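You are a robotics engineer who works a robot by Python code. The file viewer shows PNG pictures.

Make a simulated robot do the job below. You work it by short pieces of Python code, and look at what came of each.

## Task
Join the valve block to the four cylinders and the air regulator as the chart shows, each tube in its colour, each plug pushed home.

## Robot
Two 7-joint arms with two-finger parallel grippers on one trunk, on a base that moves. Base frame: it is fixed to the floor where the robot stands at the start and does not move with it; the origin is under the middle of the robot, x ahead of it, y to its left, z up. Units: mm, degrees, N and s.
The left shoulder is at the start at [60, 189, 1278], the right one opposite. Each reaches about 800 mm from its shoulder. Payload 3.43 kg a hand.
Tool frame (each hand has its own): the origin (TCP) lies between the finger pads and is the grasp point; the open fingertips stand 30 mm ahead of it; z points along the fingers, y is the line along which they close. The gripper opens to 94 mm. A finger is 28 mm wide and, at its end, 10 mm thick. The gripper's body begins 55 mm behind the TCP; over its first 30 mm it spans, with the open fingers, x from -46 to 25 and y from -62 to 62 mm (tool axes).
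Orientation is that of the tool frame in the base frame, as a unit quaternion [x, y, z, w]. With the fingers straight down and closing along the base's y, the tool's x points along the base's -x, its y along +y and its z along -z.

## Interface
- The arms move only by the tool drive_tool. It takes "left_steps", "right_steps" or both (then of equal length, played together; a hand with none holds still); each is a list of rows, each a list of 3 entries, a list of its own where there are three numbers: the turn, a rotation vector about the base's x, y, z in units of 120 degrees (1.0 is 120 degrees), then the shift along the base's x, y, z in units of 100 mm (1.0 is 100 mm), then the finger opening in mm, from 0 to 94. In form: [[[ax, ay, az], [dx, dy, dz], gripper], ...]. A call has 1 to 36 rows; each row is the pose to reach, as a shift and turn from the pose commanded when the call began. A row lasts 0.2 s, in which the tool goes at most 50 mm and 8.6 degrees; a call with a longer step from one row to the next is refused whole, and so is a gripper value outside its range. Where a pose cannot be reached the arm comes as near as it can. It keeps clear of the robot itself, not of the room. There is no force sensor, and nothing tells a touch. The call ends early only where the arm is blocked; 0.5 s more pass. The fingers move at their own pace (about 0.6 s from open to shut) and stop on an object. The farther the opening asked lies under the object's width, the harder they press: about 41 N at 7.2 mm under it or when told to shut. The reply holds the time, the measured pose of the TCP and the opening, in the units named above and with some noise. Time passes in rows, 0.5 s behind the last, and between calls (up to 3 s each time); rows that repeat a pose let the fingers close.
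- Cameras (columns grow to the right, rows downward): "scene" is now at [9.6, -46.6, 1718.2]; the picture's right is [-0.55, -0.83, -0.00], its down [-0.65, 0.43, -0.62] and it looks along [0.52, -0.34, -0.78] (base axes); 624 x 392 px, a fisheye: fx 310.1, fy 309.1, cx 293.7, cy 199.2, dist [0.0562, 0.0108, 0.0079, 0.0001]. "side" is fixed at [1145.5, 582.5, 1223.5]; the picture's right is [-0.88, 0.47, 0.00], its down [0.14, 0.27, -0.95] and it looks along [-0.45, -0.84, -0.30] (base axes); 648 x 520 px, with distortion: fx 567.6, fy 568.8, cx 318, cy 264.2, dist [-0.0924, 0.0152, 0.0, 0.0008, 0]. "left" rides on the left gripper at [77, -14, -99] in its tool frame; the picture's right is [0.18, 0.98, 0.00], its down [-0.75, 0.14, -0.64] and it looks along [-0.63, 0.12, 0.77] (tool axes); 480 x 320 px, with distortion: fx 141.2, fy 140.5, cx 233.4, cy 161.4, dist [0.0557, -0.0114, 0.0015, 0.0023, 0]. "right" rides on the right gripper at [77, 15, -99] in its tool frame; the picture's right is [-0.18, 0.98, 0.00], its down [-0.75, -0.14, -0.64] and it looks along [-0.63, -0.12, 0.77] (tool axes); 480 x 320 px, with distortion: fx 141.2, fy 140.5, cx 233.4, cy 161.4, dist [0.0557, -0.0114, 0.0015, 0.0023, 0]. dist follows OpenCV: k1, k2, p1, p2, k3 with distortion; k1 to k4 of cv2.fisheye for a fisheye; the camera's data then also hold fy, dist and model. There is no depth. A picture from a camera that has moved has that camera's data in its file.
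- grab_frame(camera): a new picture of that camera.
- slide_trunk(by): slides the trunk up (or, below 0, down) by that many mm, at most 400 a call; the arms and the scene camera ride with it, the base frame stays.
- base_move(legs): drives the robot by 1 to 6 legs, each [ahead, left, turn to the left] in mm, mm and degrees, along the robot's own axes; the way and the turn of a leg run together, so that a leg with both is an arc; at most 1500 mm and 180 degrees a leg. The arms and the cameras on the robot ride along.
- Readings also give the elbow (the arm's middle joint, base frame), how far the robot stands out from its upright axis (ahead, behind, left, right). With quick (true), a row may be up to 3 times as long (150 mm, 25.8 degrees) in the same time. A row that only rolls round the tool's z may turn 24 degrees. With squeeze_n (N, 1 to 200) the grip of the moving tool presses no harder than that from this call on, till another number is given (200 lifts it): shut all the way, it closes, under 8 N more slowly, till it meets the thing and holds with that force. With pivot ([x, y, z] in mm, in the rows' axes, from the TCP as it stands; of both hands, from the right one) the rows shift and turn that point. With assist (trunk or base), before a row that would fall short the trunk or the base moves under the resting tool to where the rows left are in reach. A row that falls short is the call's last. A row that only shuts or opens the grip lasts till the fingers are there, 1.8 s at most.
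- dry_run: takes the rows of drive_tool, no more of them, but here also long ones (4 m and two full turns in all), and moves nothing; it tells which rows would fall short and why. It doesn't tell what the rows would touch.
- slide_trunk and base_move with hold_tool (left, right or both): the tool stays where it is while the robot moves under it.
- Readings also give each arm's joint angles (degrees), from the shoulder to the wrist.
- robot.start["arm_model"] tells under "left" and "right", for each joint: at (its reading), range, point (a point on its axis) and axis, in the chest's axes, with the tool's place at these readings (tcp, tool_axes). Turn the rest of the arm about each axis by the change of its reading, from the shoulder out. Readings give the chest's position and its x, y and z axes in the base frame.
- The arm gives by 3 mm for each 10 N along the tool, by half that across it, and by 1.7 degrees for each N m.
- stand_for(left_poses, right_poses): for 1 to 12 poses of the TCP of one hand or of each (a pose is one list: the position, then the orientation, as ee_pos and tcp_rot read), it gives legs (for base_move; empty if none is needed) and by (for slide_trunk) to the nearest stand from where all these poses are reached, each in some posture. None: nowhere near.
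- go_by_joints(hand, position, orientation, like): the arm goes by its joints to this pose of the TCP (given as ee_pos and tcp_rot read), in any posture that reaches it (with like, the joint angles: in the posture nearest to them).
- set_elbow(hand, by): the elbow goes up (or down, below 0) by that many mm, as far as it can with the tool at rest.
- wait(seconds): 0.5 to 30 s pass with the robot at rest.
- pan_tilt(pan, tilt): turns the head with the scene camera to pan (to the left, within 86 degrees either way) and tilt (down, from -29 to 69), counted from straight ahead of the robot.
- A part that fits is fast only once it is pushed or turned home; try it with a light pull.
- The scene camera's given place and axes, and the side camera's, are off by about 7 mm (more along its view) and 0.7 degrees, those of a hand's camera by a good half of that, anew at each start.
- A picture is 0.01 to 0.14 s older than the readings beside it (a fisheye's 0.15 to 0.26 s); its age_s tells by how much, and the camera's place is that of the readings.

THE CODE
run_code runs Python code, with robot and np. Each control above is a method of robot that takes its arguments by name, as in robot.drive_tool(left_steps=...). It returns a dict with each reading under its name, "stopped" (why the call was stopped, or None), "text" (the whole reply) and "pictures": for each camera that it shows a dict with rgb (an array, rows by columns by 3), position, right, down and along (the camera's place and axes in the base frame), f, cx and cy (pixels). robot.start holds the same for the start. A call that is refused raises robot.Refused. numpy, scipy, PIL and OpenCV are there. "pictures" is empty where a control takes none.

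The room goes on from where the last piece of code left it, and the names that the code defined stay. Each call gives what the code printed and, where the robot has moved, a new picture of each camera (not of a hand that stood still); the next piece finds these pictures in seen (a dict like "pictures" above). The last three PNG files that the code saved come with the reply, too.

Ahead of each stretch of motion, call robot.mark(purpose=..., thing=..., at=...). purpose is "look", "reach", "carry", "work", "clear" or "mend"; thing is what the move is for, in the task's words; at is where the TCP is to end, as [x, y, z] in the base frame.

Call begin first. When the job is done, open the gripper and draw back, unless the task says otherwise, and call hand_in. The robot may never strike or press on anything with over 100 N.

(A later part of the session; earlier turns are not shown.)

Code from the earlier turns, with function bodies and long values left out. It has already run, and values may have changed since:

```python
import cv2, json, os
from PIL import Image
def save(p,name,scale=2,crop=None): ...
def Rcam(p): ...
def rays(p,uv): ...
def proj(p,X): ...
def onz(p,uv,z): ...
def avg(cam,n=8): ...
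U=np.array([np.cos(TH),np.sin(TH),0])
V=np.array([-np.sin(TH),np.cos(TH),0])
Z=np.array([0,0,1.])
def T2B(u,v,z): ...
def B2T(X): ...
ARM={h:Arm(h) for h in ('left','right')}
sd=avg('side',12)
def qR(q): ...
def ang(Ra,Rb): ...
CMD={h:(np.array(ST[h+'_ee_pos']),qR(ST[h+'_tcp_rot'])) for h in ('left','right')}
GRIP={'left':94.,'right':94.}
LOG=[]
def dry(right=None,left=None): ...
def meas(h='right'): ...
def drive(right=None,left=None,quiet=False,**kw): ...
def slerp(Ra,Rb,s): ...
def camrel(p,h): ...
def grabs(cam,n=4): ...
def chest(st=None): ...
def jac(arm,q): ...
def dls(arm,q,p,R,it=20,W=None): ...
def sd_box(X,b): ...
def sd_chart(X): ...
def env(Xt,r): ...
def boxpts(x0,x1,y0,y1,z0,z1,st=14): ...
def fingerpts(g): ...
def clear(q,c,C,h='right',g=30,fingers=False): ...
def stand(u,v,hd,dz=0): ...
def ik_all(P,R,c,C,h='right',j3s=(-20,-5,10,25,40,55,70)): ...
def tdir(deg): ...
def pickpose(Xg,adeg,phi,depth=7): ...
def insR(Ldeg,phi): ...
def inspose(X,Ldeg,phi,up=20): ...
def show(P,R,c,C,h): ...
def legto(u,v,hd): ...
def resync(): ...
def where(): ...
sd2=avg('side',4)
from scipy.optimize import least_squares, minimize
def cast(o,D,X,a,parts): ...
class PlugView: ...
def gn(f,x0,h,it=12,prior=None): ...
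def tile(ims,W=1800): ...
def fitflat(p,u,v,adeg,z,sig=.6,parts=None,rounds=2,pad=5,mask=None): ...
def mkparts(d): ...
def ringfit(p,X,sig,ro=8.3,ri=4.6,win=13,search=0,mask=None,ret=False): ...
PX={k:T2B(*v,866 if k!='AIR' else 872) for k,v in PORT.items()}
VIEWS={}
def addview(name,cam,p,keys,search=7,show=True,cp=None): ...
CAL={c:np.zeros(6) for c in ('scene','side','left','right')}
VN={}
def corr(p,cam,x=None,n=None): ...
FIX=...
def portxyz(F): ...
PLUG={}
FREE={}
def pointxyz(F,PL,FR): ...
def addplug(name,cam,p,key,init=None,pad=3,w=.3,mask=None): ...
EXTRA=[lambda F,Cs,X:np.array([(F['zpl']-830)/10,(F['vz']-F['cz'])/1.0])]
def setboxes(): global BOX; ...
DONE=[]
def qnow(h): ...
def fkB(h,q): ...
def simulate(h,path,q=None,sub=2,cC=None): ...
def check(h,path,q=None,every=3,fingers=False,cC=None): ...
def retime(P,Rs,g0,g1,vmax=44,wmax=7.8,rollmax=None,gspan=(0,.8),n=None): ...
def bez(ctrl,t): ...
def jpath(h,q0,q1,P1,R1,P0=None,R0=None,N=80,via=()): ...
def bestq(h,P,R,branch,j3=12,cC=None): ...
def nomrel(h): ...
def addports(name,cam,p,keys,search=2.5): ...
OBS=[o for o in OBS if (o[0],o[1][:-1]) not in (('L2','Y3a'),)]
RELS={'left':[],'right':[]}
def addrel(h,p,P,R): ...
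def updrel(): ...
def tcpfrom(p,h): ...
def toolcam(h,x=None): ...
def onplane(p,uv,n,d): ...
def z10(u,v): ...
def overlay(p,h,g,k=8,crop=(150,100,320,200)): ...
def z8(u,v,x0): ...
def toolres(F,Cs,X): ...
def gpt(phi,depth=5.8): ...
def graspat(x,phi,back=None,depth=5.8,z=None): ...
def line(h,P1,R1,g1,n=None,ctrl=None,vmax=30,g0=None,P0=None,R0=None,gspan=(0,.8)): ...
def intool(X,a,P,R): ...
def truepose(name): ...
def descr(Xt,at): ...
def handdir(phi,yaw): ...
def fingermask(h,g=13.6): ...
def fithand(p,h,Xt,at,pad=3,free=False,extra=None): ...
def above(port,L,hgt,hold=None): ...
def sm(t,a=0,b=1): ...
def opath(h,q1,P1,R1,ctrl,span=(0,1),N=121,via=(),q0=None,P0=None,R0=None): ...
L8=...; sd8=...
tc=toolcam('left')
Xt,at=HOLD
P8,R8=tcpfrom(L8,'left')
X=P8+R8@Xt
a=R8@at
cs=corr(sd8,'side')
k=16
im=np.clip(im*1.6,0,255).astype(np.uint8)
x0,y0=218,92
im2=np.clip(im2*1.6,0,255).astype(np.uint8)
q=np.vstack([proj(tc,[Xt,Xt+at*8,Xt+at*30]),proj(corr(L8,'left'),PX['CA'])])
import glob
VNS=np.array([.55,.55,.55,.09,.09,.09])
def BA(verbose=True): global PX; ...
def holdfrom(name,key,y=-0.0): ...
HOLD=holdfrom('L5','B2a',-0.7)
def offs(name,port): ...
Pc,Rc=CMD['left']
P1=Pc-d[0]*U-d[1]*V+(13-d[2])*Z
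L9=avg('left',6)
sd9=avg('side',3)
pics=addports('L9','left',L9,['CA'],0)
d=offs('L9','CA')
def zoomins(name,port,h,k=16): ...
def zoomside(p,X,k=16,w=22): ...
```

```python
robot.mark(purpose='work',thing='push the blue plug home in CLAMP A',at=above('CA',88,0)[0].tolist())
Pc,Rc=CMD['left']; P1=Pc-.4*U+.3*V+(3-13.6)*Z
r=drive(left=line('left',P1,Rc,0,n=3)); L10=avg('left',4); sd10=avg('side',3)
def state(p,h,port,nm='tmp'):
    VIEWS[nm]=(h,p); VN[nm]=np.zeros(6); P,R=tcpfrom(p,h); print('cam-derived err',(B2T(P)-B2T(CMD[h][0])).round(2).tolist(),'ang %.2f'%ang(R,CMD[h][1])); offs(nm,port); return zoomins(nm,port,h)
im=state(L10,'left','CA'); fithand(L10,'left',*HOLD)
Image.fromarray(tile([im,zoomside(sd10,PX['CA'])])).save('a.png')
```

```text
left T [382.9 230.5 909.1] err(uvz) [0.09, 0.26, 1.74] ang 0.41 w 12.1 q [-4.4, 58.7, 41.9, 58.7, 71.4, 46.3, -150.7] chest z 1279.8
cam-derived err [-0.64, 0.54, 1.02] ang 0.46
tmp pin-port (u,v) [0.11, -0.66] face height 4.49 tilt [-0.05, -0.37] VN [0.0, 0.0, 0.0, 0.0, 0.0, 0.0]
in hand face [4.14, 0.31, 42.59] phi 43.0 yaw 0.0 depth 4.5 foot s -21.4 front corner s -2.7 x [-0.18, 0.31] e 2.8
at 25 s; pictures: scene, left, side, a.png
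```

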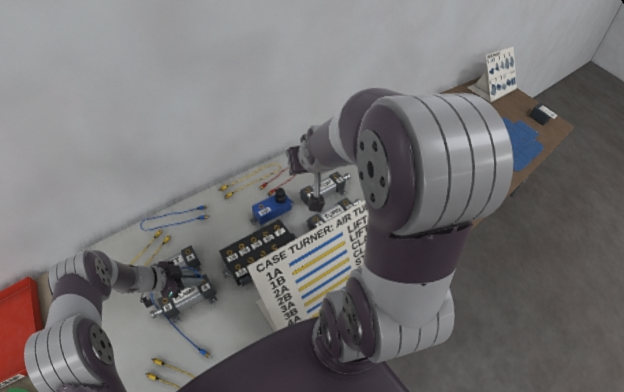

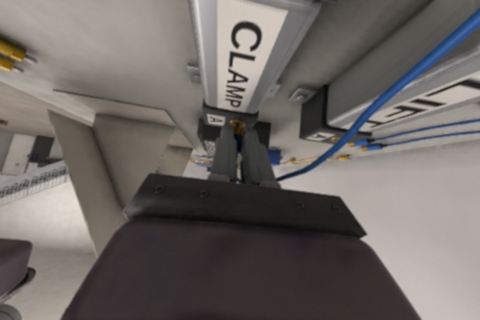

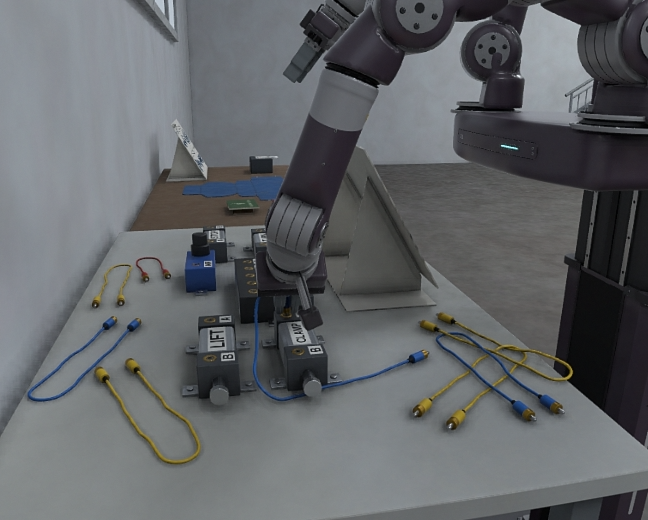

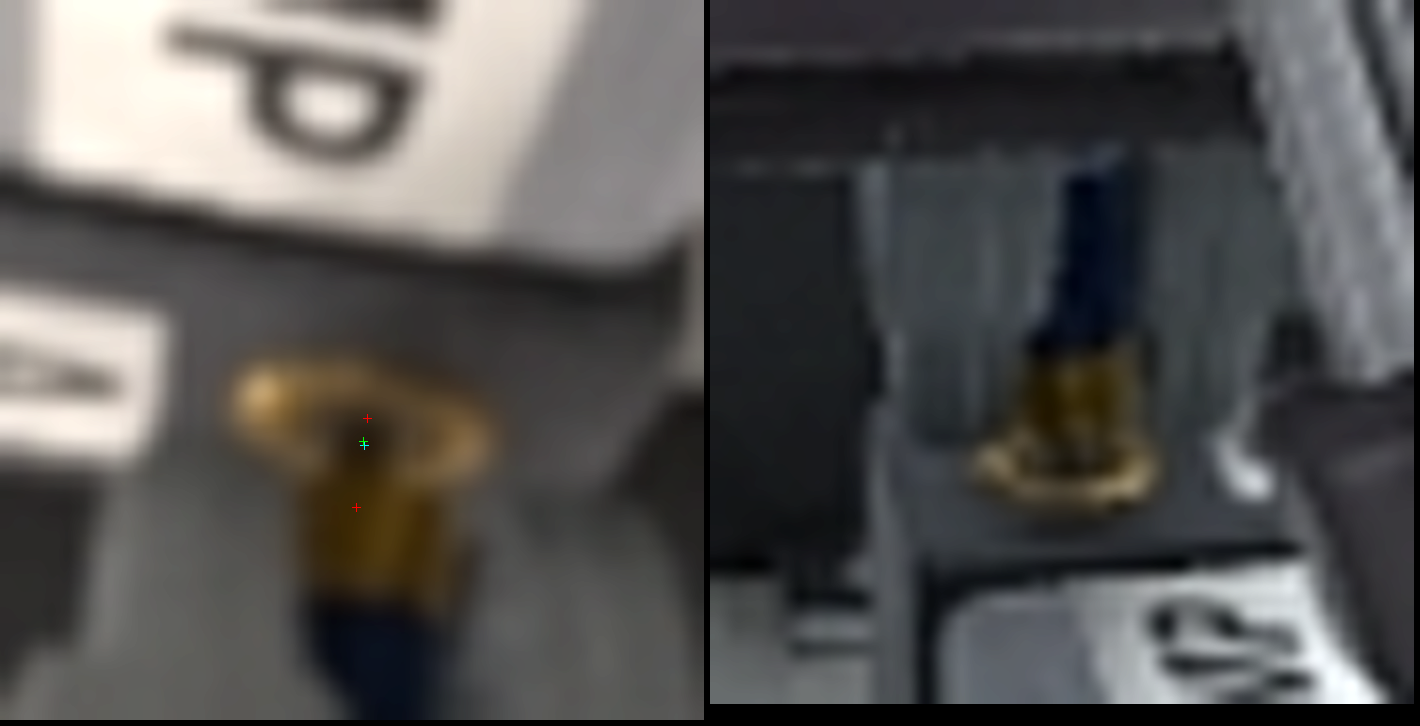

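```python
Pc,Rc=CMD['left']; P1=Pc-8.5*Z
r=drive(left=line('left',P1,Rc,0,n=3)); L11=avg('left',4); sd11=avg('side',3)
im=state(L11,'left','CA'); fithand(L11,'left',*HOLD)
Image.fromarray(tile([im,zoomside(sd11,PX['CA'])])).save('a.png')
```

```text
left T [383.  231.1 902.3] err(uvz) [0.14, 0.8, 3.44] ang 0.75 w 12.1 q [-4.3, 60.1, 41.8, 57.5, 71.6, 46.6, -151.0] chest z 1279.9
cam-derived err [-0.9, 1.12, 4.72] ang 0.69
tmp pin-port (u,v) [-0.16, -0.29] face height -0.18 tilt [-0.06, -0.65] VN [0.0, 0.0, 0.0, 0.0, 0.0, 0.0]
in hand face [4.45, 0.75, 42.92] phi 43.0 yaw 0.0 depth 4.5 foot s -21.8 front corner s -3.1 x [0.27, 0.75] e 2.4
at 26 s; pictures: scene, left, side, a.png
```

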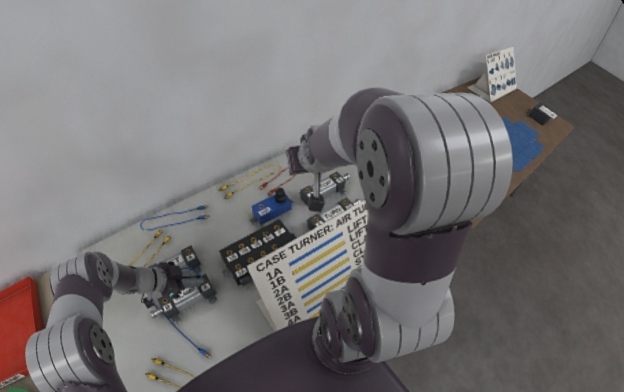

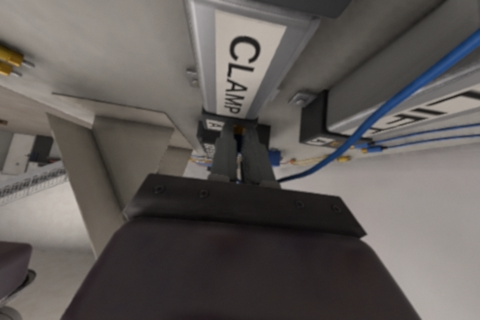

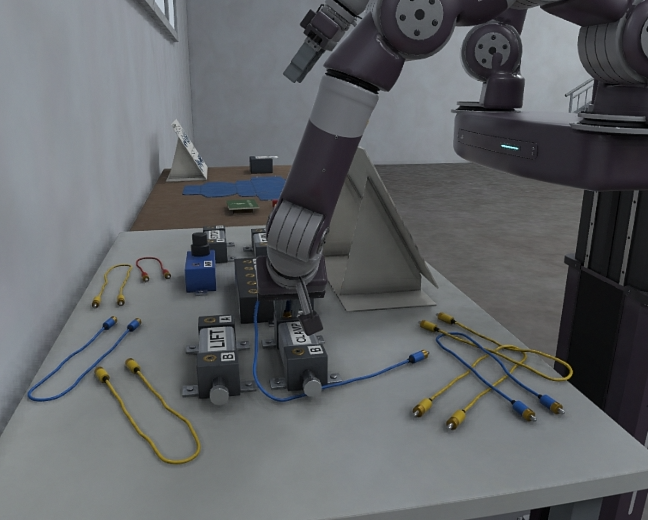

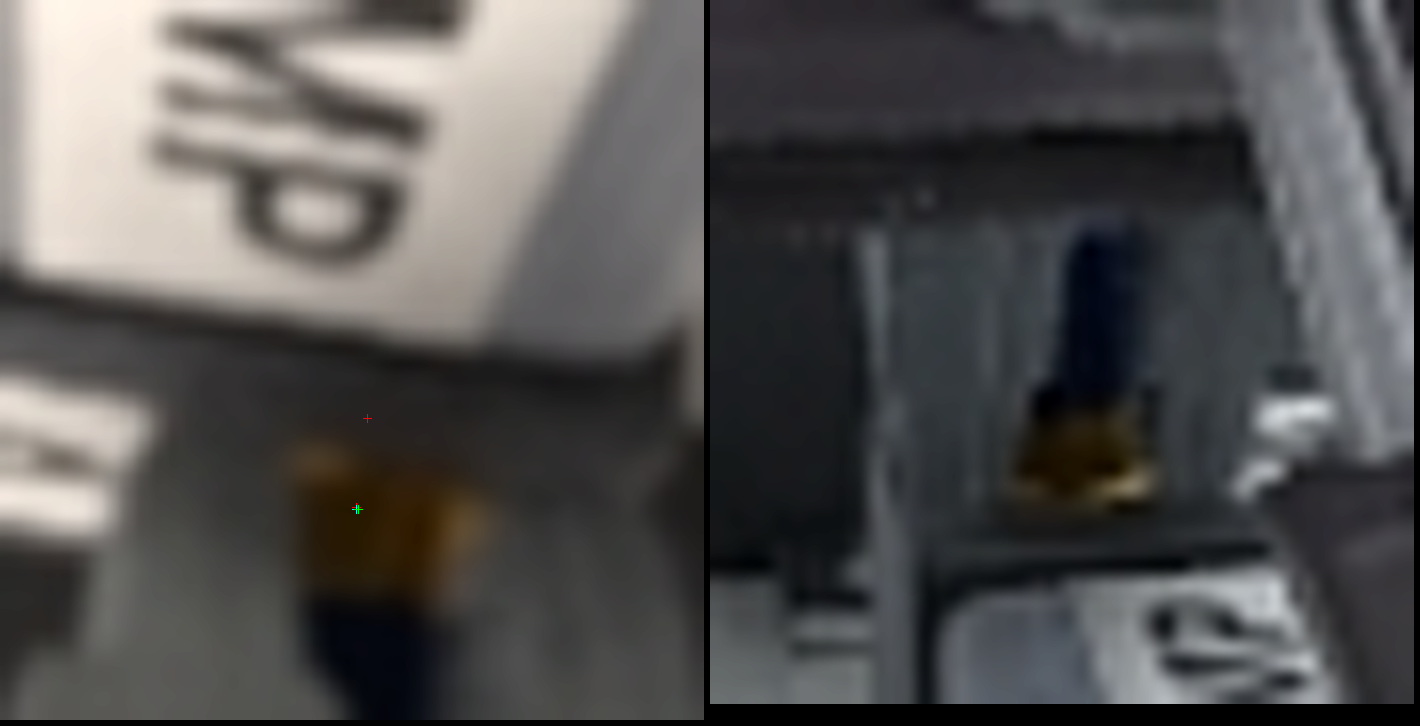

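```python
def shiftmeas(pa,pb,h,box):
    # image shift of the surroundings between two hand pictures, in px
    a=cv2.cvtColor(pa['rgb'],cv2.COLOR_RGB2GRAY).astype(np.float32); b=cv2.cvtColor(pb['rgb'],cv2.COLOR_RGB2GRAY).astype(np.float32)
    m=np.zeros(a.shape,np.uint8); m[box[1]:box[3],box[0]:box[2]]=255; W=np.eye(2,3,dtype=np.float32)
    try: cc,W=cv2.findTransformECC(a,b,W,cv2.MOTION_TRANSLATION,(3,100,1e-6),m,3)
    except cv2.error: return None
    return W[:,2].round(2).tolist()
Pc,Rc=CMD['left']
r=drive(left=[(Pc-1.5*Z,Rc,0),(Pc-3*Z,Rc,0)]); L12=avg('left',4); im1=state(L12,'left','CA'); print('shift',shiftmeas(L11,L12,'left',(205,95,262,119)))
r=drive(left=[(Pc+2*Z,Rc,0),(Pc+6.7*Z,Rc,0)]); L13=avg('left',4); im2=state(L13,'left','CA'); print('shift',shiftmeas(L11,L13,'left',(205,95,262,119)))
Image.fromarray(tile([im1,im2])).save('a.png')
```

```text
left T [382.9 231.4 902. ] err(uvz) [0.05, 1.08, 6.14] ang 1.11 w 12.1 q [-4.1, 60.6, 41.6, 57.0, 71.7, 47.1, -151.3] chest z 1280.8
cam-derived err [-1.49, 0.62, 6.92] ang 1.10
tmp pin-port (u,v) [-0.63, -1.1] face height -0.79 tilt [0.18, -1.09] VN [0.0, 0.0, 0.0, 0.0, 0.0, 0.0]
shift [-0.009999999776482582, 0.5]
left T [382.9 230.6 902.5] err(uvz) [0.07, 0.36, -3.06] ang 0.38 w 12.1 q [-4.6, 59.2, 42.2, 58.1, 71.7, 45.9, -150.9] chest z 1279.6
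cam-derived err [0.23, 0.88, -0.79] ang 0.25
tmp pin-port (u,v) [0.95, -0.01] face height 0.68 tilt [-0.07, 0.05] VN [0.0, 0.0, 0.0, 0.0, 0.0, 0.0]
shift [0.18000000715255737, -0.36000001430511475]
at 27 s; pictures: scene, side, a.png
```

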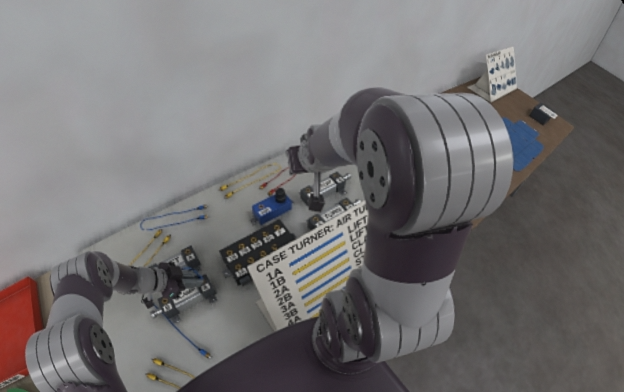

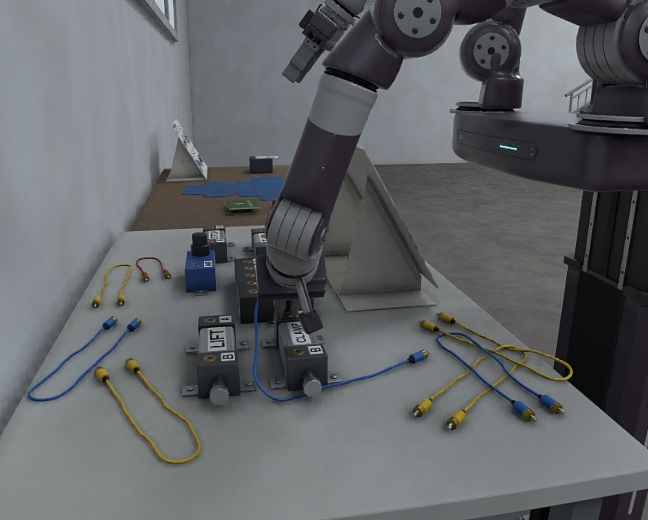

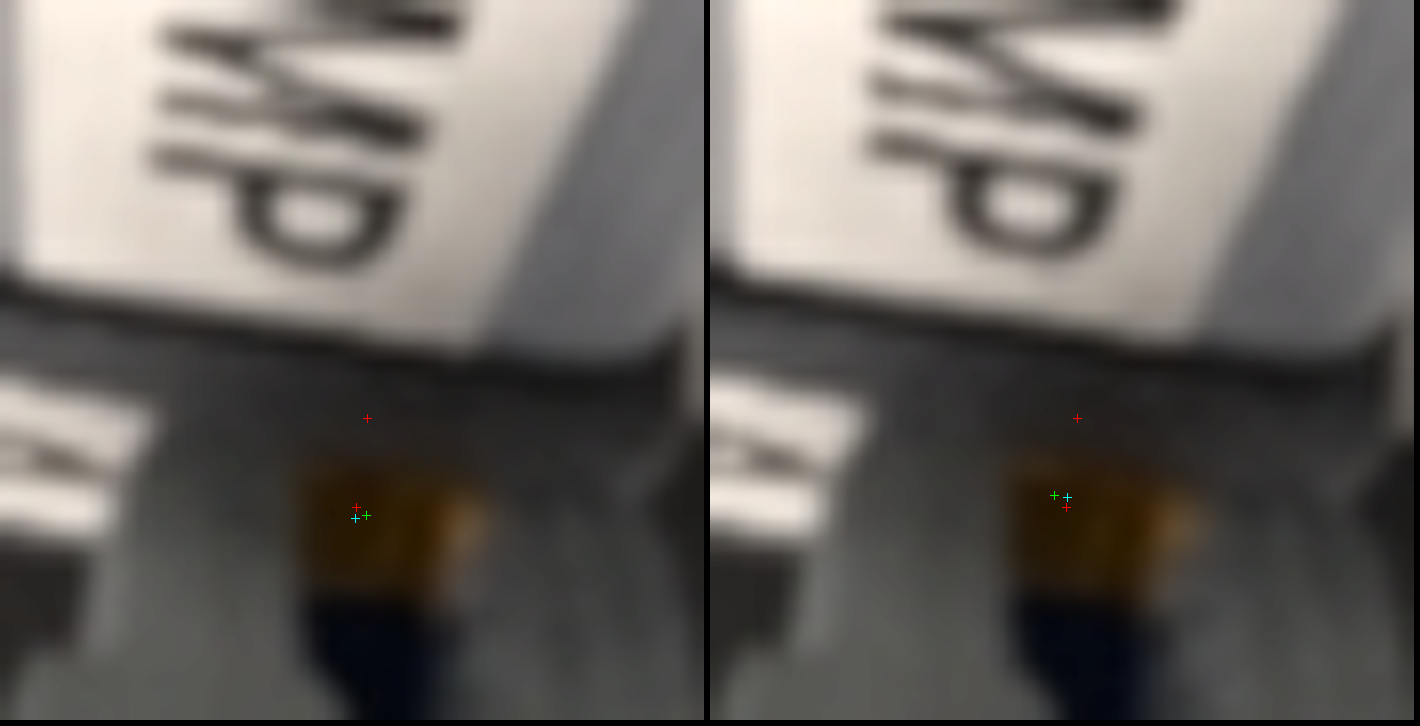

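```python
DONE.append('CA'); setboxes(); HOME={'CA':-0.3}
Pc,Rc=CMD['left']; P0=Pc-2*Z; zt=Rc[:,2]
P1=P0-zt*95+10*Z-25*U
robot.mark(purpose='clear',thing='let go of the blue plug in CLAMP A',at=P1.tolist())
path=[(P0,Rc,28)]+line('left',P1,Rc,30,g0=28,P0=P0,R0=Rc,ctrl=[P0-zt*60],vmax=40)
Q=check('left',path,every=2,fingers=True)
r=drive(left=path); sdx=avg('side',3); scx=avg('scene',4); Lx=avg('left',4)
save(sdx,'a.png',3,(130,180,600,480)); save(scx,'b.png',6,(105,200,330,390))
```

```text
0 [383. 230. 904.] [  -5   60   42   58   71   46 -151] e 0.000 clr 2 Ccyl
2 [381. 255. 931.] [  -1   54   43   62   68   47 -151] e 0.000 clr 18 plugCA
4 [365. 289. 975.] [   4   43   45   71   65   49 -152] e 0.000 clr 73 plugCA
5 [360. 295. 983.] [   4   41   46   73   64   49 -153] e 0.000 clr 82 Ccyl
rows 6 min clr 2 Ccyl at 0 max e 0.000 max dq [3. 6. 1. 5. 2. 1. 1.] steps 32.5 0.0
left T [360.5 296.6 982.8] err(uvz) [0.44, 1.57, -0.24] ang 0.28 w 30.1 q [4.9, 42.1, 43.5, 74.7, 64.2, 48.7, -153.3] chest z 1280.7
at 29 s; pictures: scene, left, side, a.png, b.png
```

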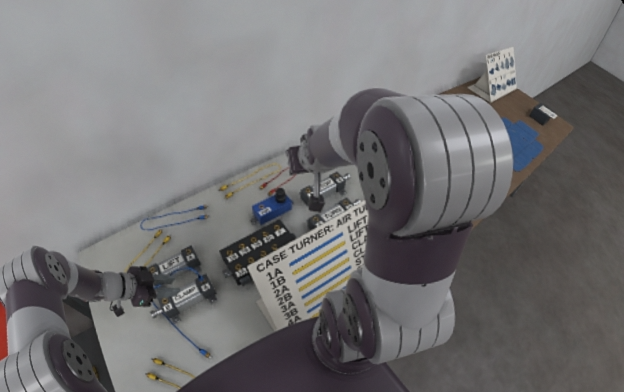

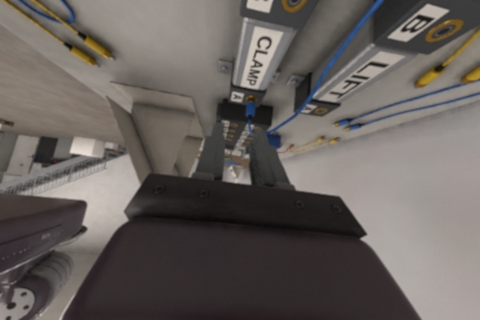

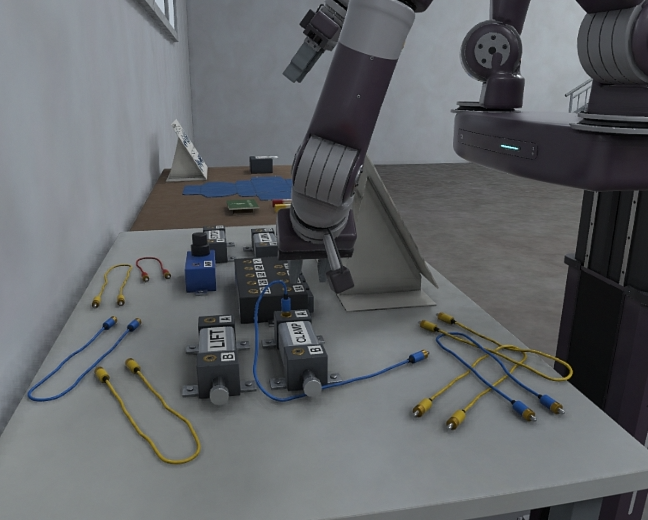

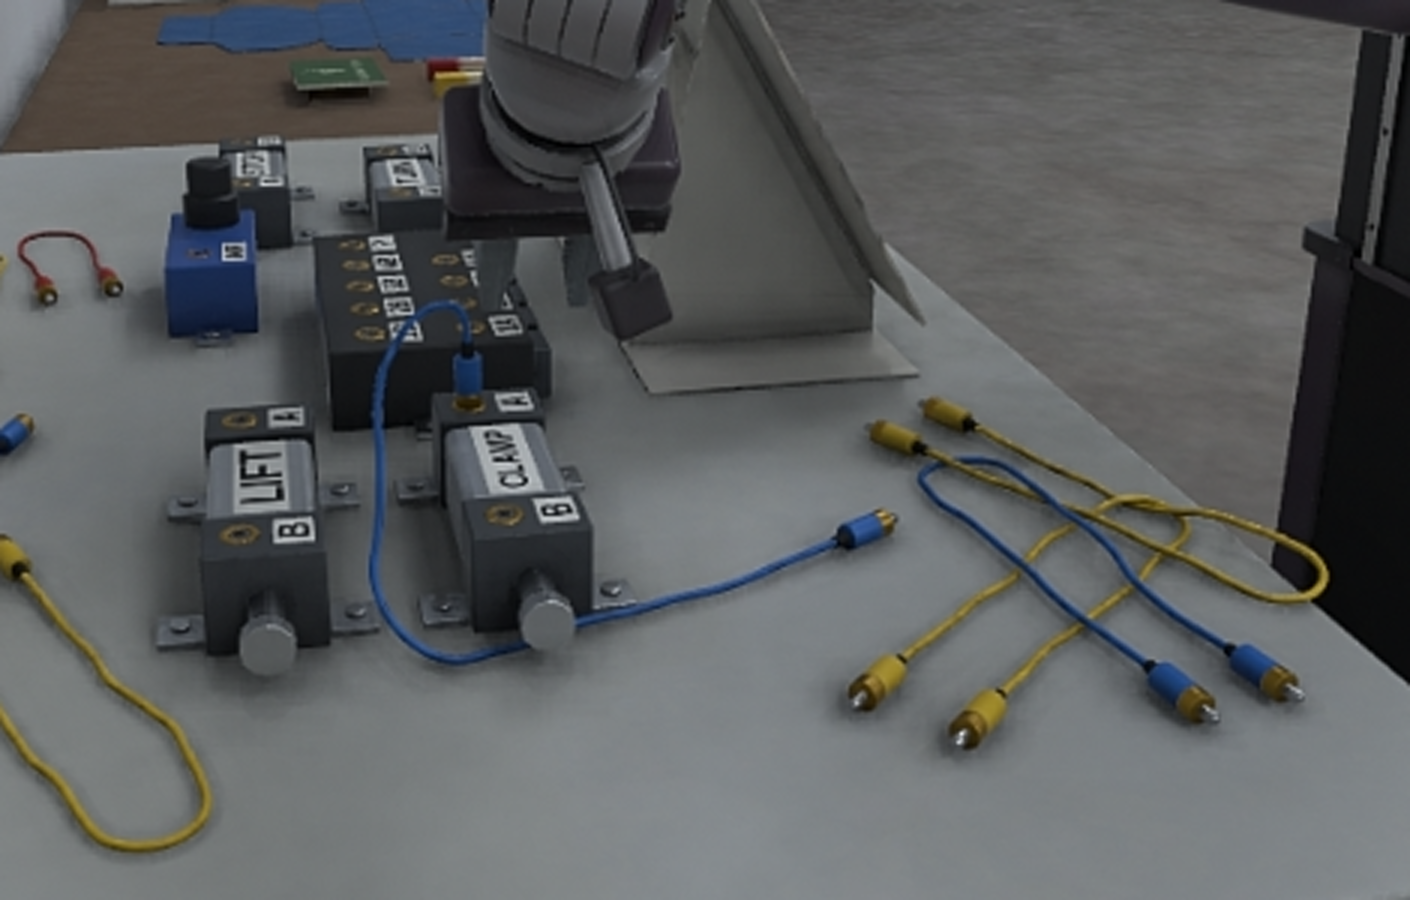

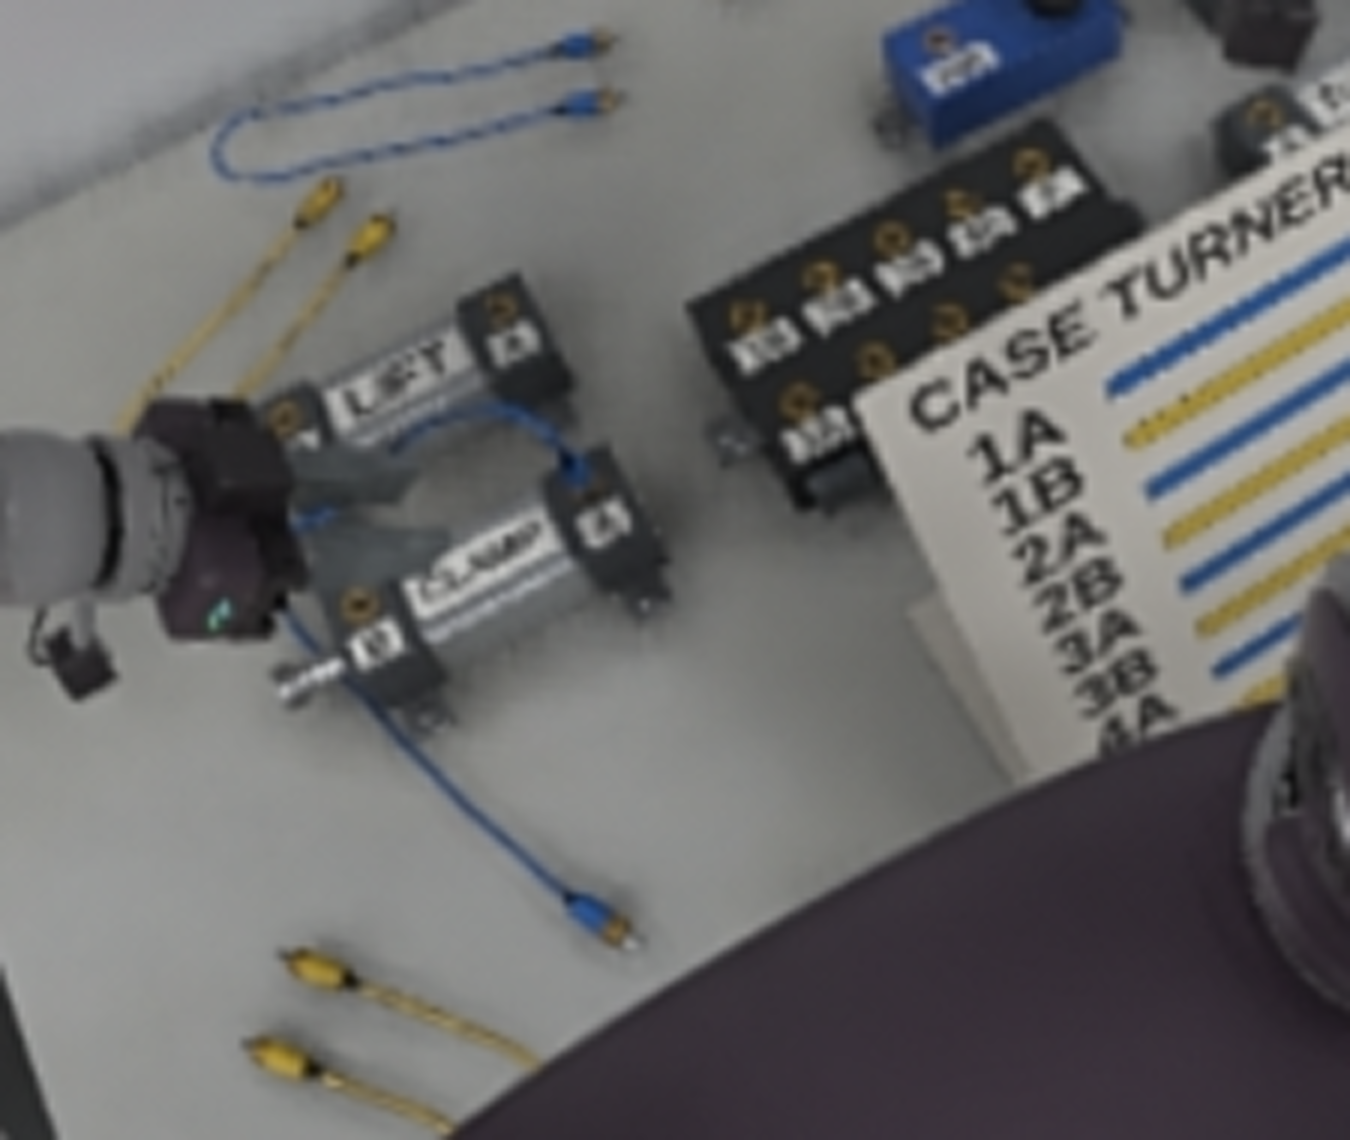

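```python
def seedplug(p,cam,uvf,uvr):
    cp=corr(p,cam); X=B2T(onz(cp,[uvf,uvr],FIX['zpl'])); d=X[0]-X[1]; return np.array([X[0][0],X[0][1],np.degrees(np.arctan2(d[1],d[0]))])
def cz(u,v,k,x0,y0): return (x0+(u+.5)/k-.5,y0+(v+.5)/k-.5)
x=seedplug(scx,'scene',cz(622,935,6,105,200),cz(572,900,6,105,200)); print(x)
pics=[addplug('sc8','scene',scx,'B2c',x),addplug('sd','side',sd,'B2b')][:1]
VIEWS['sd8']=('side',sdx); pics.append(addplug('sd8','side',sdx,'B2c'))
pics+=addports('sc8','scene',scx,['1A','2A','3A','4A','1B','2B','3B','4B','P','LA','CB','TA','AIR'],0)
BA(False); print(PLUG['B2c'])
cs=corr(scx,'scene'); c,C=chest()
E=onz(cs,[(180,390),(205,372),(240,350),(280,331),(315,319),(400,385),(385,362)],1170); print('chest edge',((E-c)@C)[:,:2].round(0).tolist())
for uv in [(454,125),(456,150),(500,172),(590,190)]:
    d=rays(corr(sd2,'side'),uv)[0]; o=B2T(corr(sd2,'side')['position']); dt=np.array([d@U,d@V,d[2]])
    print(uv,[(o+dt*(v+212.7-o[1])/dt[1]-np.array([-84.9,212.7,0])).round(0).tolist() for v in (-220,-150,0,150,220)])
Image.fromarray(tile(pics)).save('a.png')
for st in ((15,105,0),(15,140,0),(15,140,-15),(0,120,-20)):
    cC=stand(*st); print(st)
    for phi in (38,42): print('  pick',phi,show(*graspat(PLUG['B2c'],phi),*cC,'left'))
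    for L in (-105,-90,-70,60,90): print('  2A',L,show(*inspose(PX['2A'],L,40),*cC,'left'))
```

```text
[ 179.6  295.6 -153.5]
sc8 B2c [ 179.3  296.  -155.6] e 2.2
sd B2b [ 197.9  293.8 -122.3] e 3.4
sd8 B2c [ 180.6  294.8 -153.3] e 4.2
sc8 1A [363.1  88.3] amp 50 rel 0.09; sc8 2A [362.2  42.6] amp 48 rel 0.10; sc8 3A [360.9  -1.7] amp 47 rel 0.11; sc8 4A [361.  -42.7] amp 41 rel 0.15; sc8 1B [422.2  87.6] amp 55 rel 0.07; sc8 2B [422.9  42.3] amp 61 rel 0.09; sc8 3B [422.6  -0.8] amp 58 rel 0.06; sc8 4B [421.1 -43.7] amp 55 rel 0.11; sc8 P [421.9 -89.3] amp 60 rel 0.07; sc8 LA [499.7 201.4] amp 39 rel 0.11; sc8 CB [380.5 335.2] amp 58 rel 0.09; sc8 TA [ 378.4 -216.7] amp 46 rel 0.08; sc8 AIR [514.1 -89. ] amp 83 rel 0.22; bad [('sc8', 'AIR', [-0.6, -1.8])]
[ 180.7  295.4 -154. ]
chest edge [[134.0, 109.0], [141.0, 54.0], [144.0, -19.0], [136.0, -97.0], [119.0, -162.0], [-67.0, -210.0], [-19.0, -215.0]]
(454, 125) [[108.0, -220.0, 1145.0], [139.0, -150.0, 1151.0], [205.0, 0.0, 1161.0], [272.0, 150.0, 1172.0], [303.0, 220.0, 1177.0]]
(456, 150) [[101.0, -220.0, 1098.0], [132.0, -150.0, 1106.0], [200.0, 0.0, 1124.0], [267.0, 150.0, 1141.0], [299.0, 220.0, 1150.0]]
(500, 172) [[2.0, -220.0, 1053.0], [40.0, -150.0, 1064.0], [122.0, 0.0, 1088.0], [204.0, 150.0, 1112.0], [242.0, 220.0, 1124.0]]
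(590, 190) [[-212.0, -220.0, 1011.0], [-160.0, -150.0, 1025.0], [-47.0, 0.0, 1055.0], [65.0, 150.0, 1085.0], [118.0, 220.0, 1099.0]]
(15, 105, 0)
  pick 38 [17, 84, 10, 97, 11, 41, -3] clr 23 Ccyl
  pick 42 [17, 82, 10, 101, 12, 35, -4] clr 31 Ccyl
  2A -105 [-58, 78, 10, 64, 148, -62, -23] clr 34 chart
  2A -90 [-54, 82, 10, 53, 157, -71, -21] clr 40 valve
  2A -70 --
  2A 60 [-18, 71, 10, 91, 68, 42, -168] clr 43 Lcyl | [-18, 71, 10, 91, -112, -42, 12] clr 43 Lcyl
  2A 90 [-18, 69, 10, 110, 117, 43, 168] clr 4 plugCA | [-18, 69, 10, 110, -63, -43, -12] clr 4 plugCA
(15, 140, 0)
  pick 38 [10, 85, 10, 98, 20, 40, -5] clr 23 Ccyl
  pick 42 [10, 83, 10, 102, 22, 34, -7] clr 31 Ccyl | [10, 90, -5, 111, -157, -33, 172] clr 31 Ccyl
  2A -105 [-60, 83, 10, 51, 151, -70, -26] clr 26 chart
  2A -90 [-57, 89, 10, 35, 159, -82, -24] clr 40 valve
  2A -70 --
  2A 60 [-22, 71, 10, 88, 70, 43, -164] clr 43 Lcyl | [-22, 71, 10, 88, -110, -43, 16] clr 43 Lcyl
  2A 90 [-24, 77, -5, 115, 121, 43, 171] clr 4 plugCA | [-24, 69, 10, 107, -60, -43, -8] clr 4 plugCA
(15, 140, -15)
  pick 38 [32, 86, 10, 105, 14, 31, -6] clr 23 Ccyl
  pick 42 [32, 84, 10, 109, 16, 25, -9] clr 31 Ccyl | [32, 84, 10, 109, -164, -25, 171] clr 31 Ccyl
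  2A -105 [-49, 77, 10, 68, 151, -61, -19] clr 37 chart
  2A -90 [-45, 80, 10, 59, 160, -69, -16] clr 40 valve
  2A -70 --
  2A 60 [-7, 54, 40, 80, 75, 41, -171] clr 43 Lcyl | [-7, 69, 10, 101, -98, -40, 0] clr 43 Lcyl
  2A 90 [-9, 69, 10, 117, 129, 49, 160] clr 4 plugCA | [-9, 69, 10, 117, -51, -49, -20] clr 4 plugCA
(0, 120, -20)
  pick 38 [43, 85, 10, 104, 4, 33, -2] clr 23 Ccyl
  pick 42 [43, 84, 10, 108, 4, 27, -2] clr 31 Ccyl
  2A -105 [-42, 81, -5, 86, -33, 54, 165] clr 37 chart | [-42, 74, 10, 77, 148, -55, -16] clr 37 chart
  2A -90 [-38, 76, 10, 69, 157, -62, -15] clr 40 valve
  2A -70 --
  2A 60 [3, 46, 55, 70, 68, 42, -168] clr 43 Lcyl | [3, 69, 10, 103, -101, -40, -3] clr 43 Lcyl
  2A 90 [2, 70, 10, 119, 126, 49, 156] clr 4 plugCA | [2, 70, 10, 119, -54, -49, -24] clr 4 plugCA
at 29 s; pictures: a.png
```

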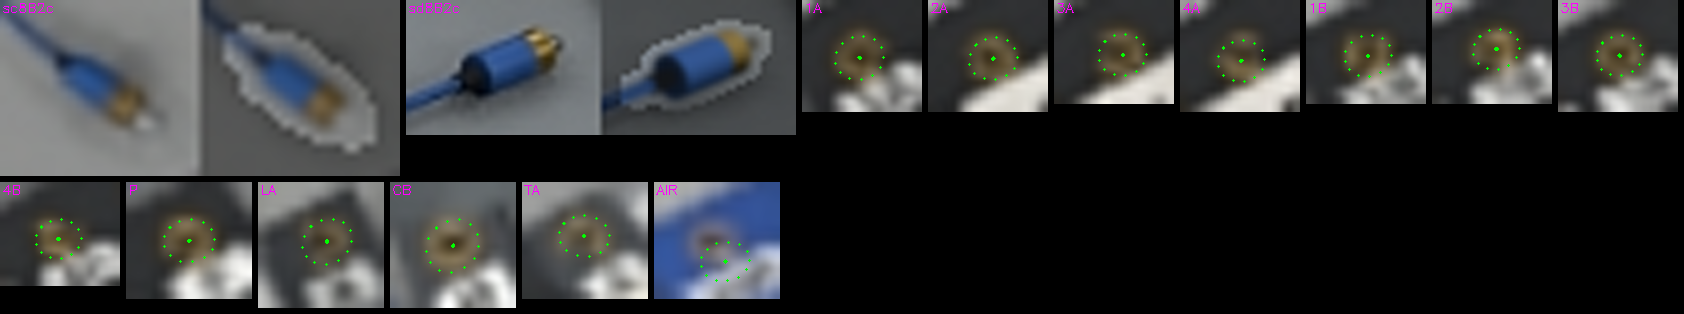

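```python
OBS=[o for o in OBS if not (o[0]=='sc8' and o[1] in ('AIR','2A','3A','4A'))]
BA(False); setboxes()
h='left'
for phi in (40,42,44,46):
    Pg,Rg=graspat(PLUG['B2c'],phi); qs=[q for q in ik_all(Pg,Rg,*chest(),h,j3s=np.arange(-24,95,8)) if q[5]>0]; print(phi,[q.round(0).astype(int).tolist() for q in qs[::2]])
for L in (90,100,110):
    P1,R1=inspose(PX['2A'],L,43,22); qs=[q for q in ik_all(P1,R1,*chest(),h,j3s=np.arange(-20,95,16)) if q[5]>0]; print(L,[(q.round(0).astype(int).tolist(),'%.0f %s'%clear(q,*chest(),h)) for q in qs])
```

```text
40 [[-4, 102, -24, 97, 28, 55, 3], [-4, 94, -8, 89, 28, 55, 3]]
42 [[-4, 101, -24, 99, 28, 52, 3], [-4, 92, -8, 91, 28, 52, 3], [-4, 85, 8, 82, 28, 53, 3], [-4, 77, 24, 71, 27, 55, 5]]
44 [[-5, 99, -24, 101, 29, 49, 2], [-5, 91, -8, 94, 29, 49, 2], [-5, 83, 8, 84, 29, 50, 3], [-5, 76, 24, 74, 28, 52, 4]]
46 [[-5, 98, -24, 103, 30, 46, 2], [-5, 90, -8, 96, 30, 46, 1], [-5, 82, 8, 87, 29, 47, 2], [-5, 75, 24, 76, 28, 49, 4], [-5, 68, 40, 63, 27, 52, 6]]
90 [([-27, 90, -20, 92, 96, 38, -154], '-2 plugCA'), ([-27, 82, -4, 84, 96, 38, -154], '-2 plugCA'), ([-27, 74, 12, 74, 95, 38, -151], '-2 plugCA'), ([-27, 67, 28, 63, 91, 38, -147], '-2 plugCA'), ([-27, 61, 44, 48, 85, 38, -139], '-2 plugCA'), ([-27, 57, 60, 30, 77, 39, -129], '-2 plugCA'), ([-27, 59, 76, 2, 65, 42, -114], '-2 plugCA')]
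100 [([-29, 88, -20, 99, 116, 36, -164], '7 plugCA'), ([-29, 80, -4, 91, 116, 36, -164], '7 plugCA'), ([-29, 73, 12, 82, 114, 36, -162], '7 plugCA'), ([-29, 65, 28, 70, 111, 35, -157], '7 plugCA'), ([-29, 59, 44, 57, 105, 33, -150], '7 plugCA'), ([-29, 53, 60, 40, 96, 32, -140], '7 plugCA'), ([-29, 51, 76, 19, 83, 32, -125], '7 plugCA')]
110 [([-32, 87, -20, 105, 135, 37, -172], '30 plugCA'), ([-32, 79, -4, 97, 135, 37, -172], '30 plugCA'), ([-32, 71, 12, 87, 134, 36, -170], '30 plugCA'), ([-32, 64, 28, 76, 131, 34, -167], '30 plugCA'), ([-32, 57, 44, 63, 126, 32, -161], '30 plugCA'), ([-32, 51, 60, 48, 118, 29, -152], '30 plugCA'), ([-32, 47, 76, 29, 106, 26, -137], '30 plugCA')]
at 29 s; pictures: none, as the robot has not moved
```

```python
h='left'; phi=43
Pg,Rg=graspat(PLUG['B2c'],phi); Ph=Pg+42*Z-8*tdir(PLUG['B2c'][2])
q1=bestq(h,Ph,Rg,1,j3=28); print(q1)
P,Rs=opath(h,q1,Ph,Rg,[T2B(290,315,990),T2B(228,318,960)],span=(0,.92))
path=retime(P,Rs,30,28); full=path+line(h,Pg,Rg,28,n=3,P0=Ph,R0=Rg); Q=check(h,full,every=2,fingers=True); t=dry(left=full)['text']; print(t)
if t.startswith('every'):
    robot.mark(purpose='reach',thing='blue tube, second plug (for valve port 2A)',at=Pg.tolist())
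    r=drive(left=path); L14=avg('left',4)
    pics=[addplug('L14','left',L14,'B2c')]+addports('L14','left',L14,['CB'])
    for k in ('Y4a','Y4b','Y3a','Y3b'): pics.append(addplug('L14','left',L14,k))
    Image.fromarray(tile(pics)).save('a.png'); save(L14,'b.png',3)
```

```text
[-3.8 68.9 24.  78.6 26.4 54.4  5.1]
0 [353. 297. 984.] [   5   42   44   76   64   48 -151] e 0.000 clr 81 Ccyl
2 [328. 303. 984.] [   5   41   42   80   60   49 -138] e 0.000 clr 77 Ccyl
4 [310. 307. 981.] [   5   43   39   83   56   49 -122] e 0.000 clr 76 Ccyl
6 [294. 310. 978.] [   5   45   36   85   51   50 -105] e 0.000 clr 83 Ccyl
8 [281. 312. 973.] [  4  47  33  86  46  50 -87] e 0.000 clr 84 Ccyl
10 [269. 313. 967.] [  3  50  31  87  42  51 -70] e 0.000 clr 90 Ccyl
12 [258. 314. 960.] [  2  53  28  87  38  52 -53] e 0.000 clr 95 Ccyl
14 [247. 315. 951.] [  1  56  27  86  34  53 -35] e 0.000 clr 91 table
16 [237. 315. 939.] [ -1  59  25  85  30  54 -18] e 0.000 clr 81 table
18 [226. 315. 921.] [-3 64 23 83 27 55 -1] e 0.000 clr 68 table
20 [218. 314. 893.] [-4 70 23 79 26 54  5] e 0.000 clr 42 table
22 [213. 311. 862.] [-4 75 23 75 27 53  4] e 0.000 clr 11 table
23 [211. 310. 851.] [-4 77 22 74 27 53  4] e 0.000 clr 0 table
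rows 24 min clr 0 table at 23 max e 0.000 max dq [1. 4. 1. 3. 2. 1. 9.] steps 21.4 7.5
every row is in reach
left T [217.6 313.7 893.3] err(uvz) [-0.71, -0.12, 0.29] ang 0.35 w 28.3 q [-3.5, 68.6, 24.2, 78.8, 26.0, 54.6, 5.3] chest z 1280.7
L14 B2c [ 179.6  297.4 -155.4] e 3.0
L14 CB outside
L14 Y4a [141.8 186.9 -60.3] e 3.0
L14 Y4b [ 98.1 160.4 -65.5] e 2.9
L14 Y3a [247.2 452.8  52.8] e 1.2
L14 Y3b [218.4 491.6  52.3] e 2.0
at 33 s; pictures: scene, left, side, a.png, b.png
```

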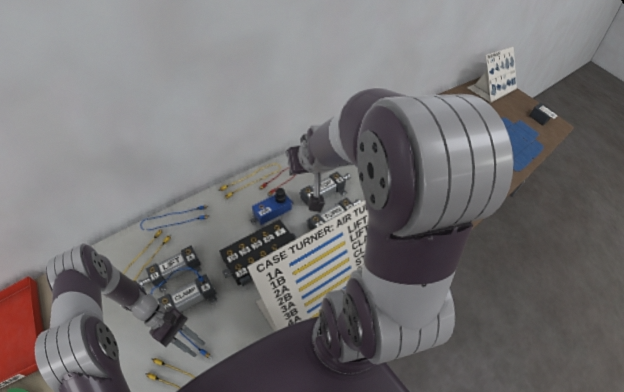

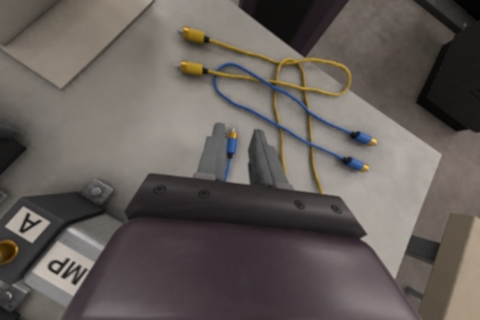

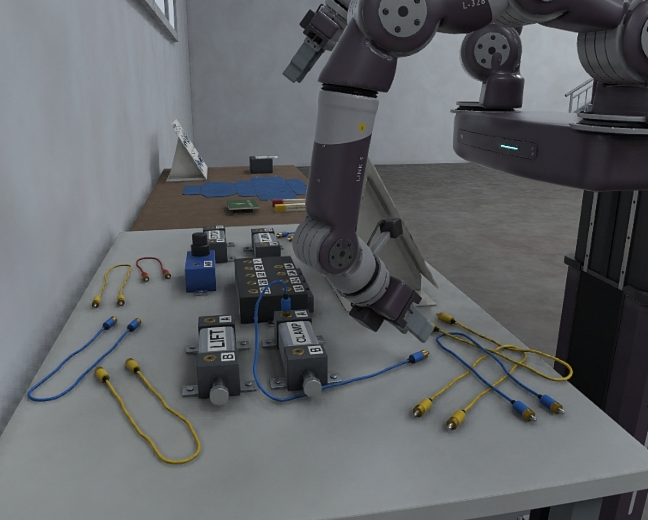

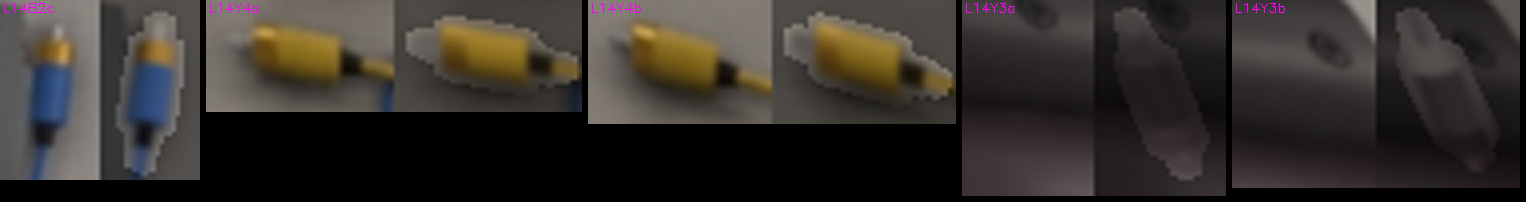

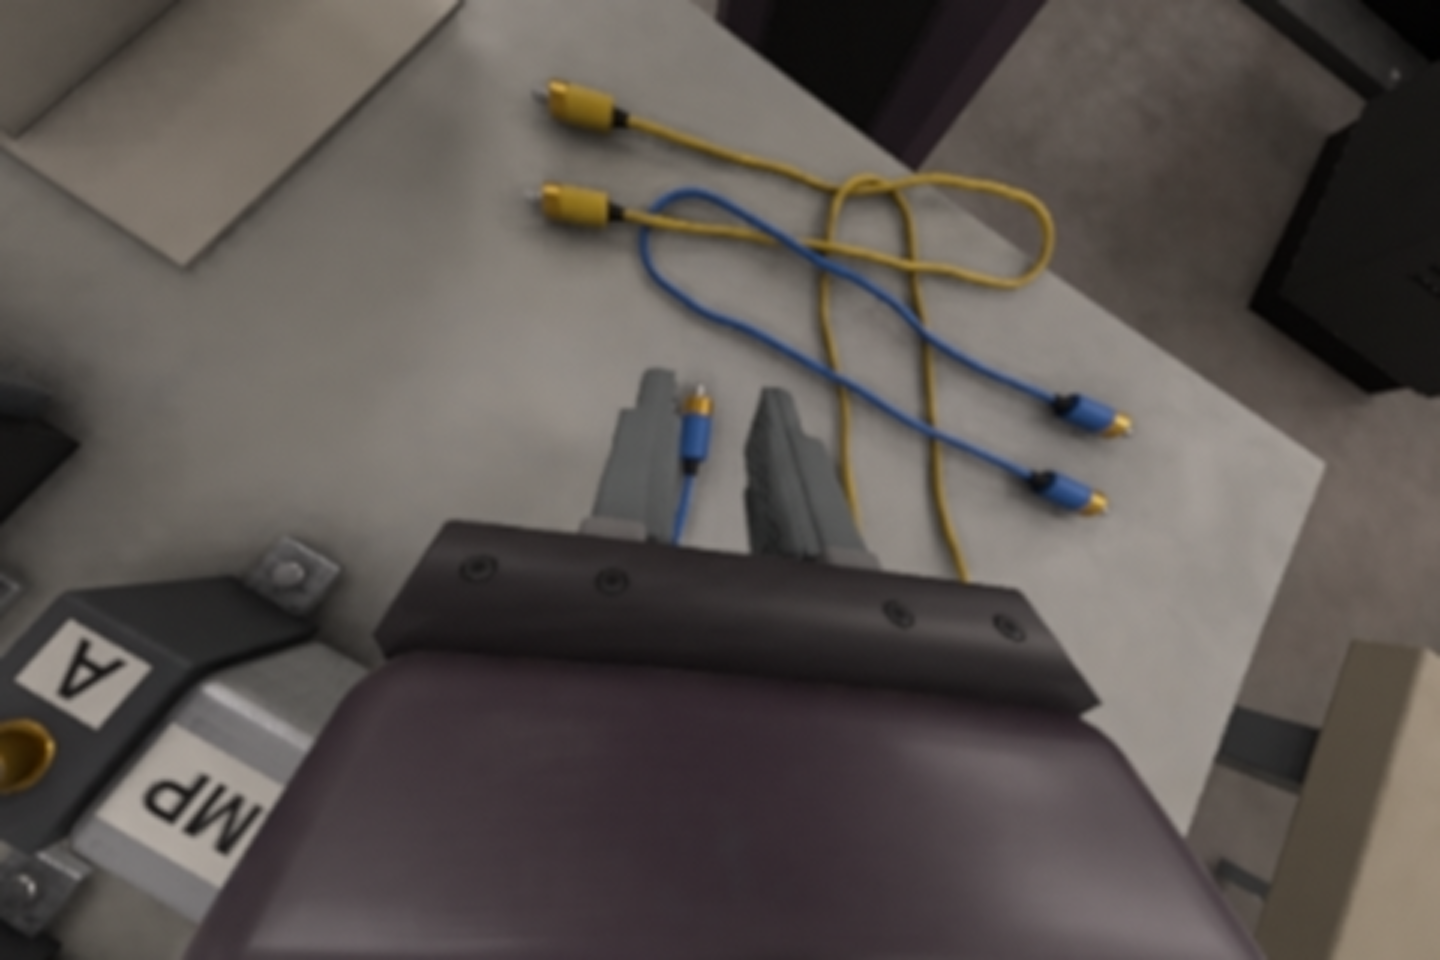

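```python
def dropobs(name,*keys):
    global OBS
    OBS=[o for o in OBS if not (o[0]==name and (o[1] in keys or o[1][:-1] in keys))]
dropobs('L14','Y3a','Y3b'); BA(False); print(PLUG['B2c'],FIX['zpl'],VN['L14'].round(2).tolist())
YH={'left':-0.6,'right':0.}
def bestpose(p,h,name=None):
    Pc_,Rc_=tcpfrom(p,h) if name is None else truepose(name); Pm,Rm=meas(h); w=.35 if name is None else .2
    return Pc_*(1-w)+Pm*w,slerp(Rc_,Rm,.3)
def holdest(p,h,x,name=None,z=None,pitch=0):
    P,R=bestpose(p,h,name); a=tdir(x[2])*np.cos(np.radians(pitch))-Z*np.sin(np.radians(pitch))
    Xt,at=intool(T2B(x[0],x[1],z or FIX['zpl']),a,P,R); print('from table:',descr(Xt,at))
    at=handdir(np.degrees(np.arctan2(at[0],at[2])),0); Xf,_,pic=fithand(p,h,Xt*[1,0,1],at)
    return (np.array([Xf[0],YH[h],Xf[2]]),at),pic
def takeplug(h,key,phi,dz=0.,**kw):
    Pg,Rg=graspat(PLUG[key],phi,**kw); Pg=Pg+dz*Z
    path=line(h,Pg,Rg,GRIP[h],n=4,ctrl=[Pg+18*Z])+[(Pg,Rg,0)]
    r=drive(**{h:path}); return avg(h,4)
FIX['zpl']=FIX['zpl']
L15=takeplug('left','B2c',43,dz=-.2)
pics=[addplug('L15','left',L15,k) for k in ('Y4a','Y4b','B3a','B3b')]; BA(False); print(VN['L15'].round(2).tolist(),FIX['zpl'])
HOLD,pic=holdest(L15,'left',PLUG['B2c'],'L15')
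Image.fromarray(tile(pics+[pic])).save('a.png')
```

```text
[ 180.6  296.4 -154.8] 826.7064935631581 [-0.84, 0.01, -0.0, -0.01, -0.08, -0.05]
left T [210.3 312.1 852.6] err(uvz) [-0.92, 1.34, 1.41] ang 0.39 w 12.7 q [-4.1, 76.0, 24.1, 73.0, 26.9, 53.0, 4.0] chest z 1280.7
L15 Y4a [142.2 185.9 -60.6] e 3.4
L15 Y4b [100.2 160.4 -63.1] e 2.7
L15 B3a [110.9 487.6  98.8] e 4.0
L15 B3b [ 67.1 480.3 100.6] e 3.9
[-0.2, 0.16, 0.05, 0.03, -0.02, -0.01] 826.7454360045567
from table: face [3.85, -1.1, 41.67] phi 42.9 yaw 0.3 depth 4.9 foot s -20.5 front corner s -1.8
in hand face [4.34, -0.75, 42.19] phi 42.9 yaw 0.0 depth 4.9 foot s -21.2 front corner s -2.6 x [0.71, -0.75] e 3.7
at 35 s; pictures: scene, left, side, a.png
```

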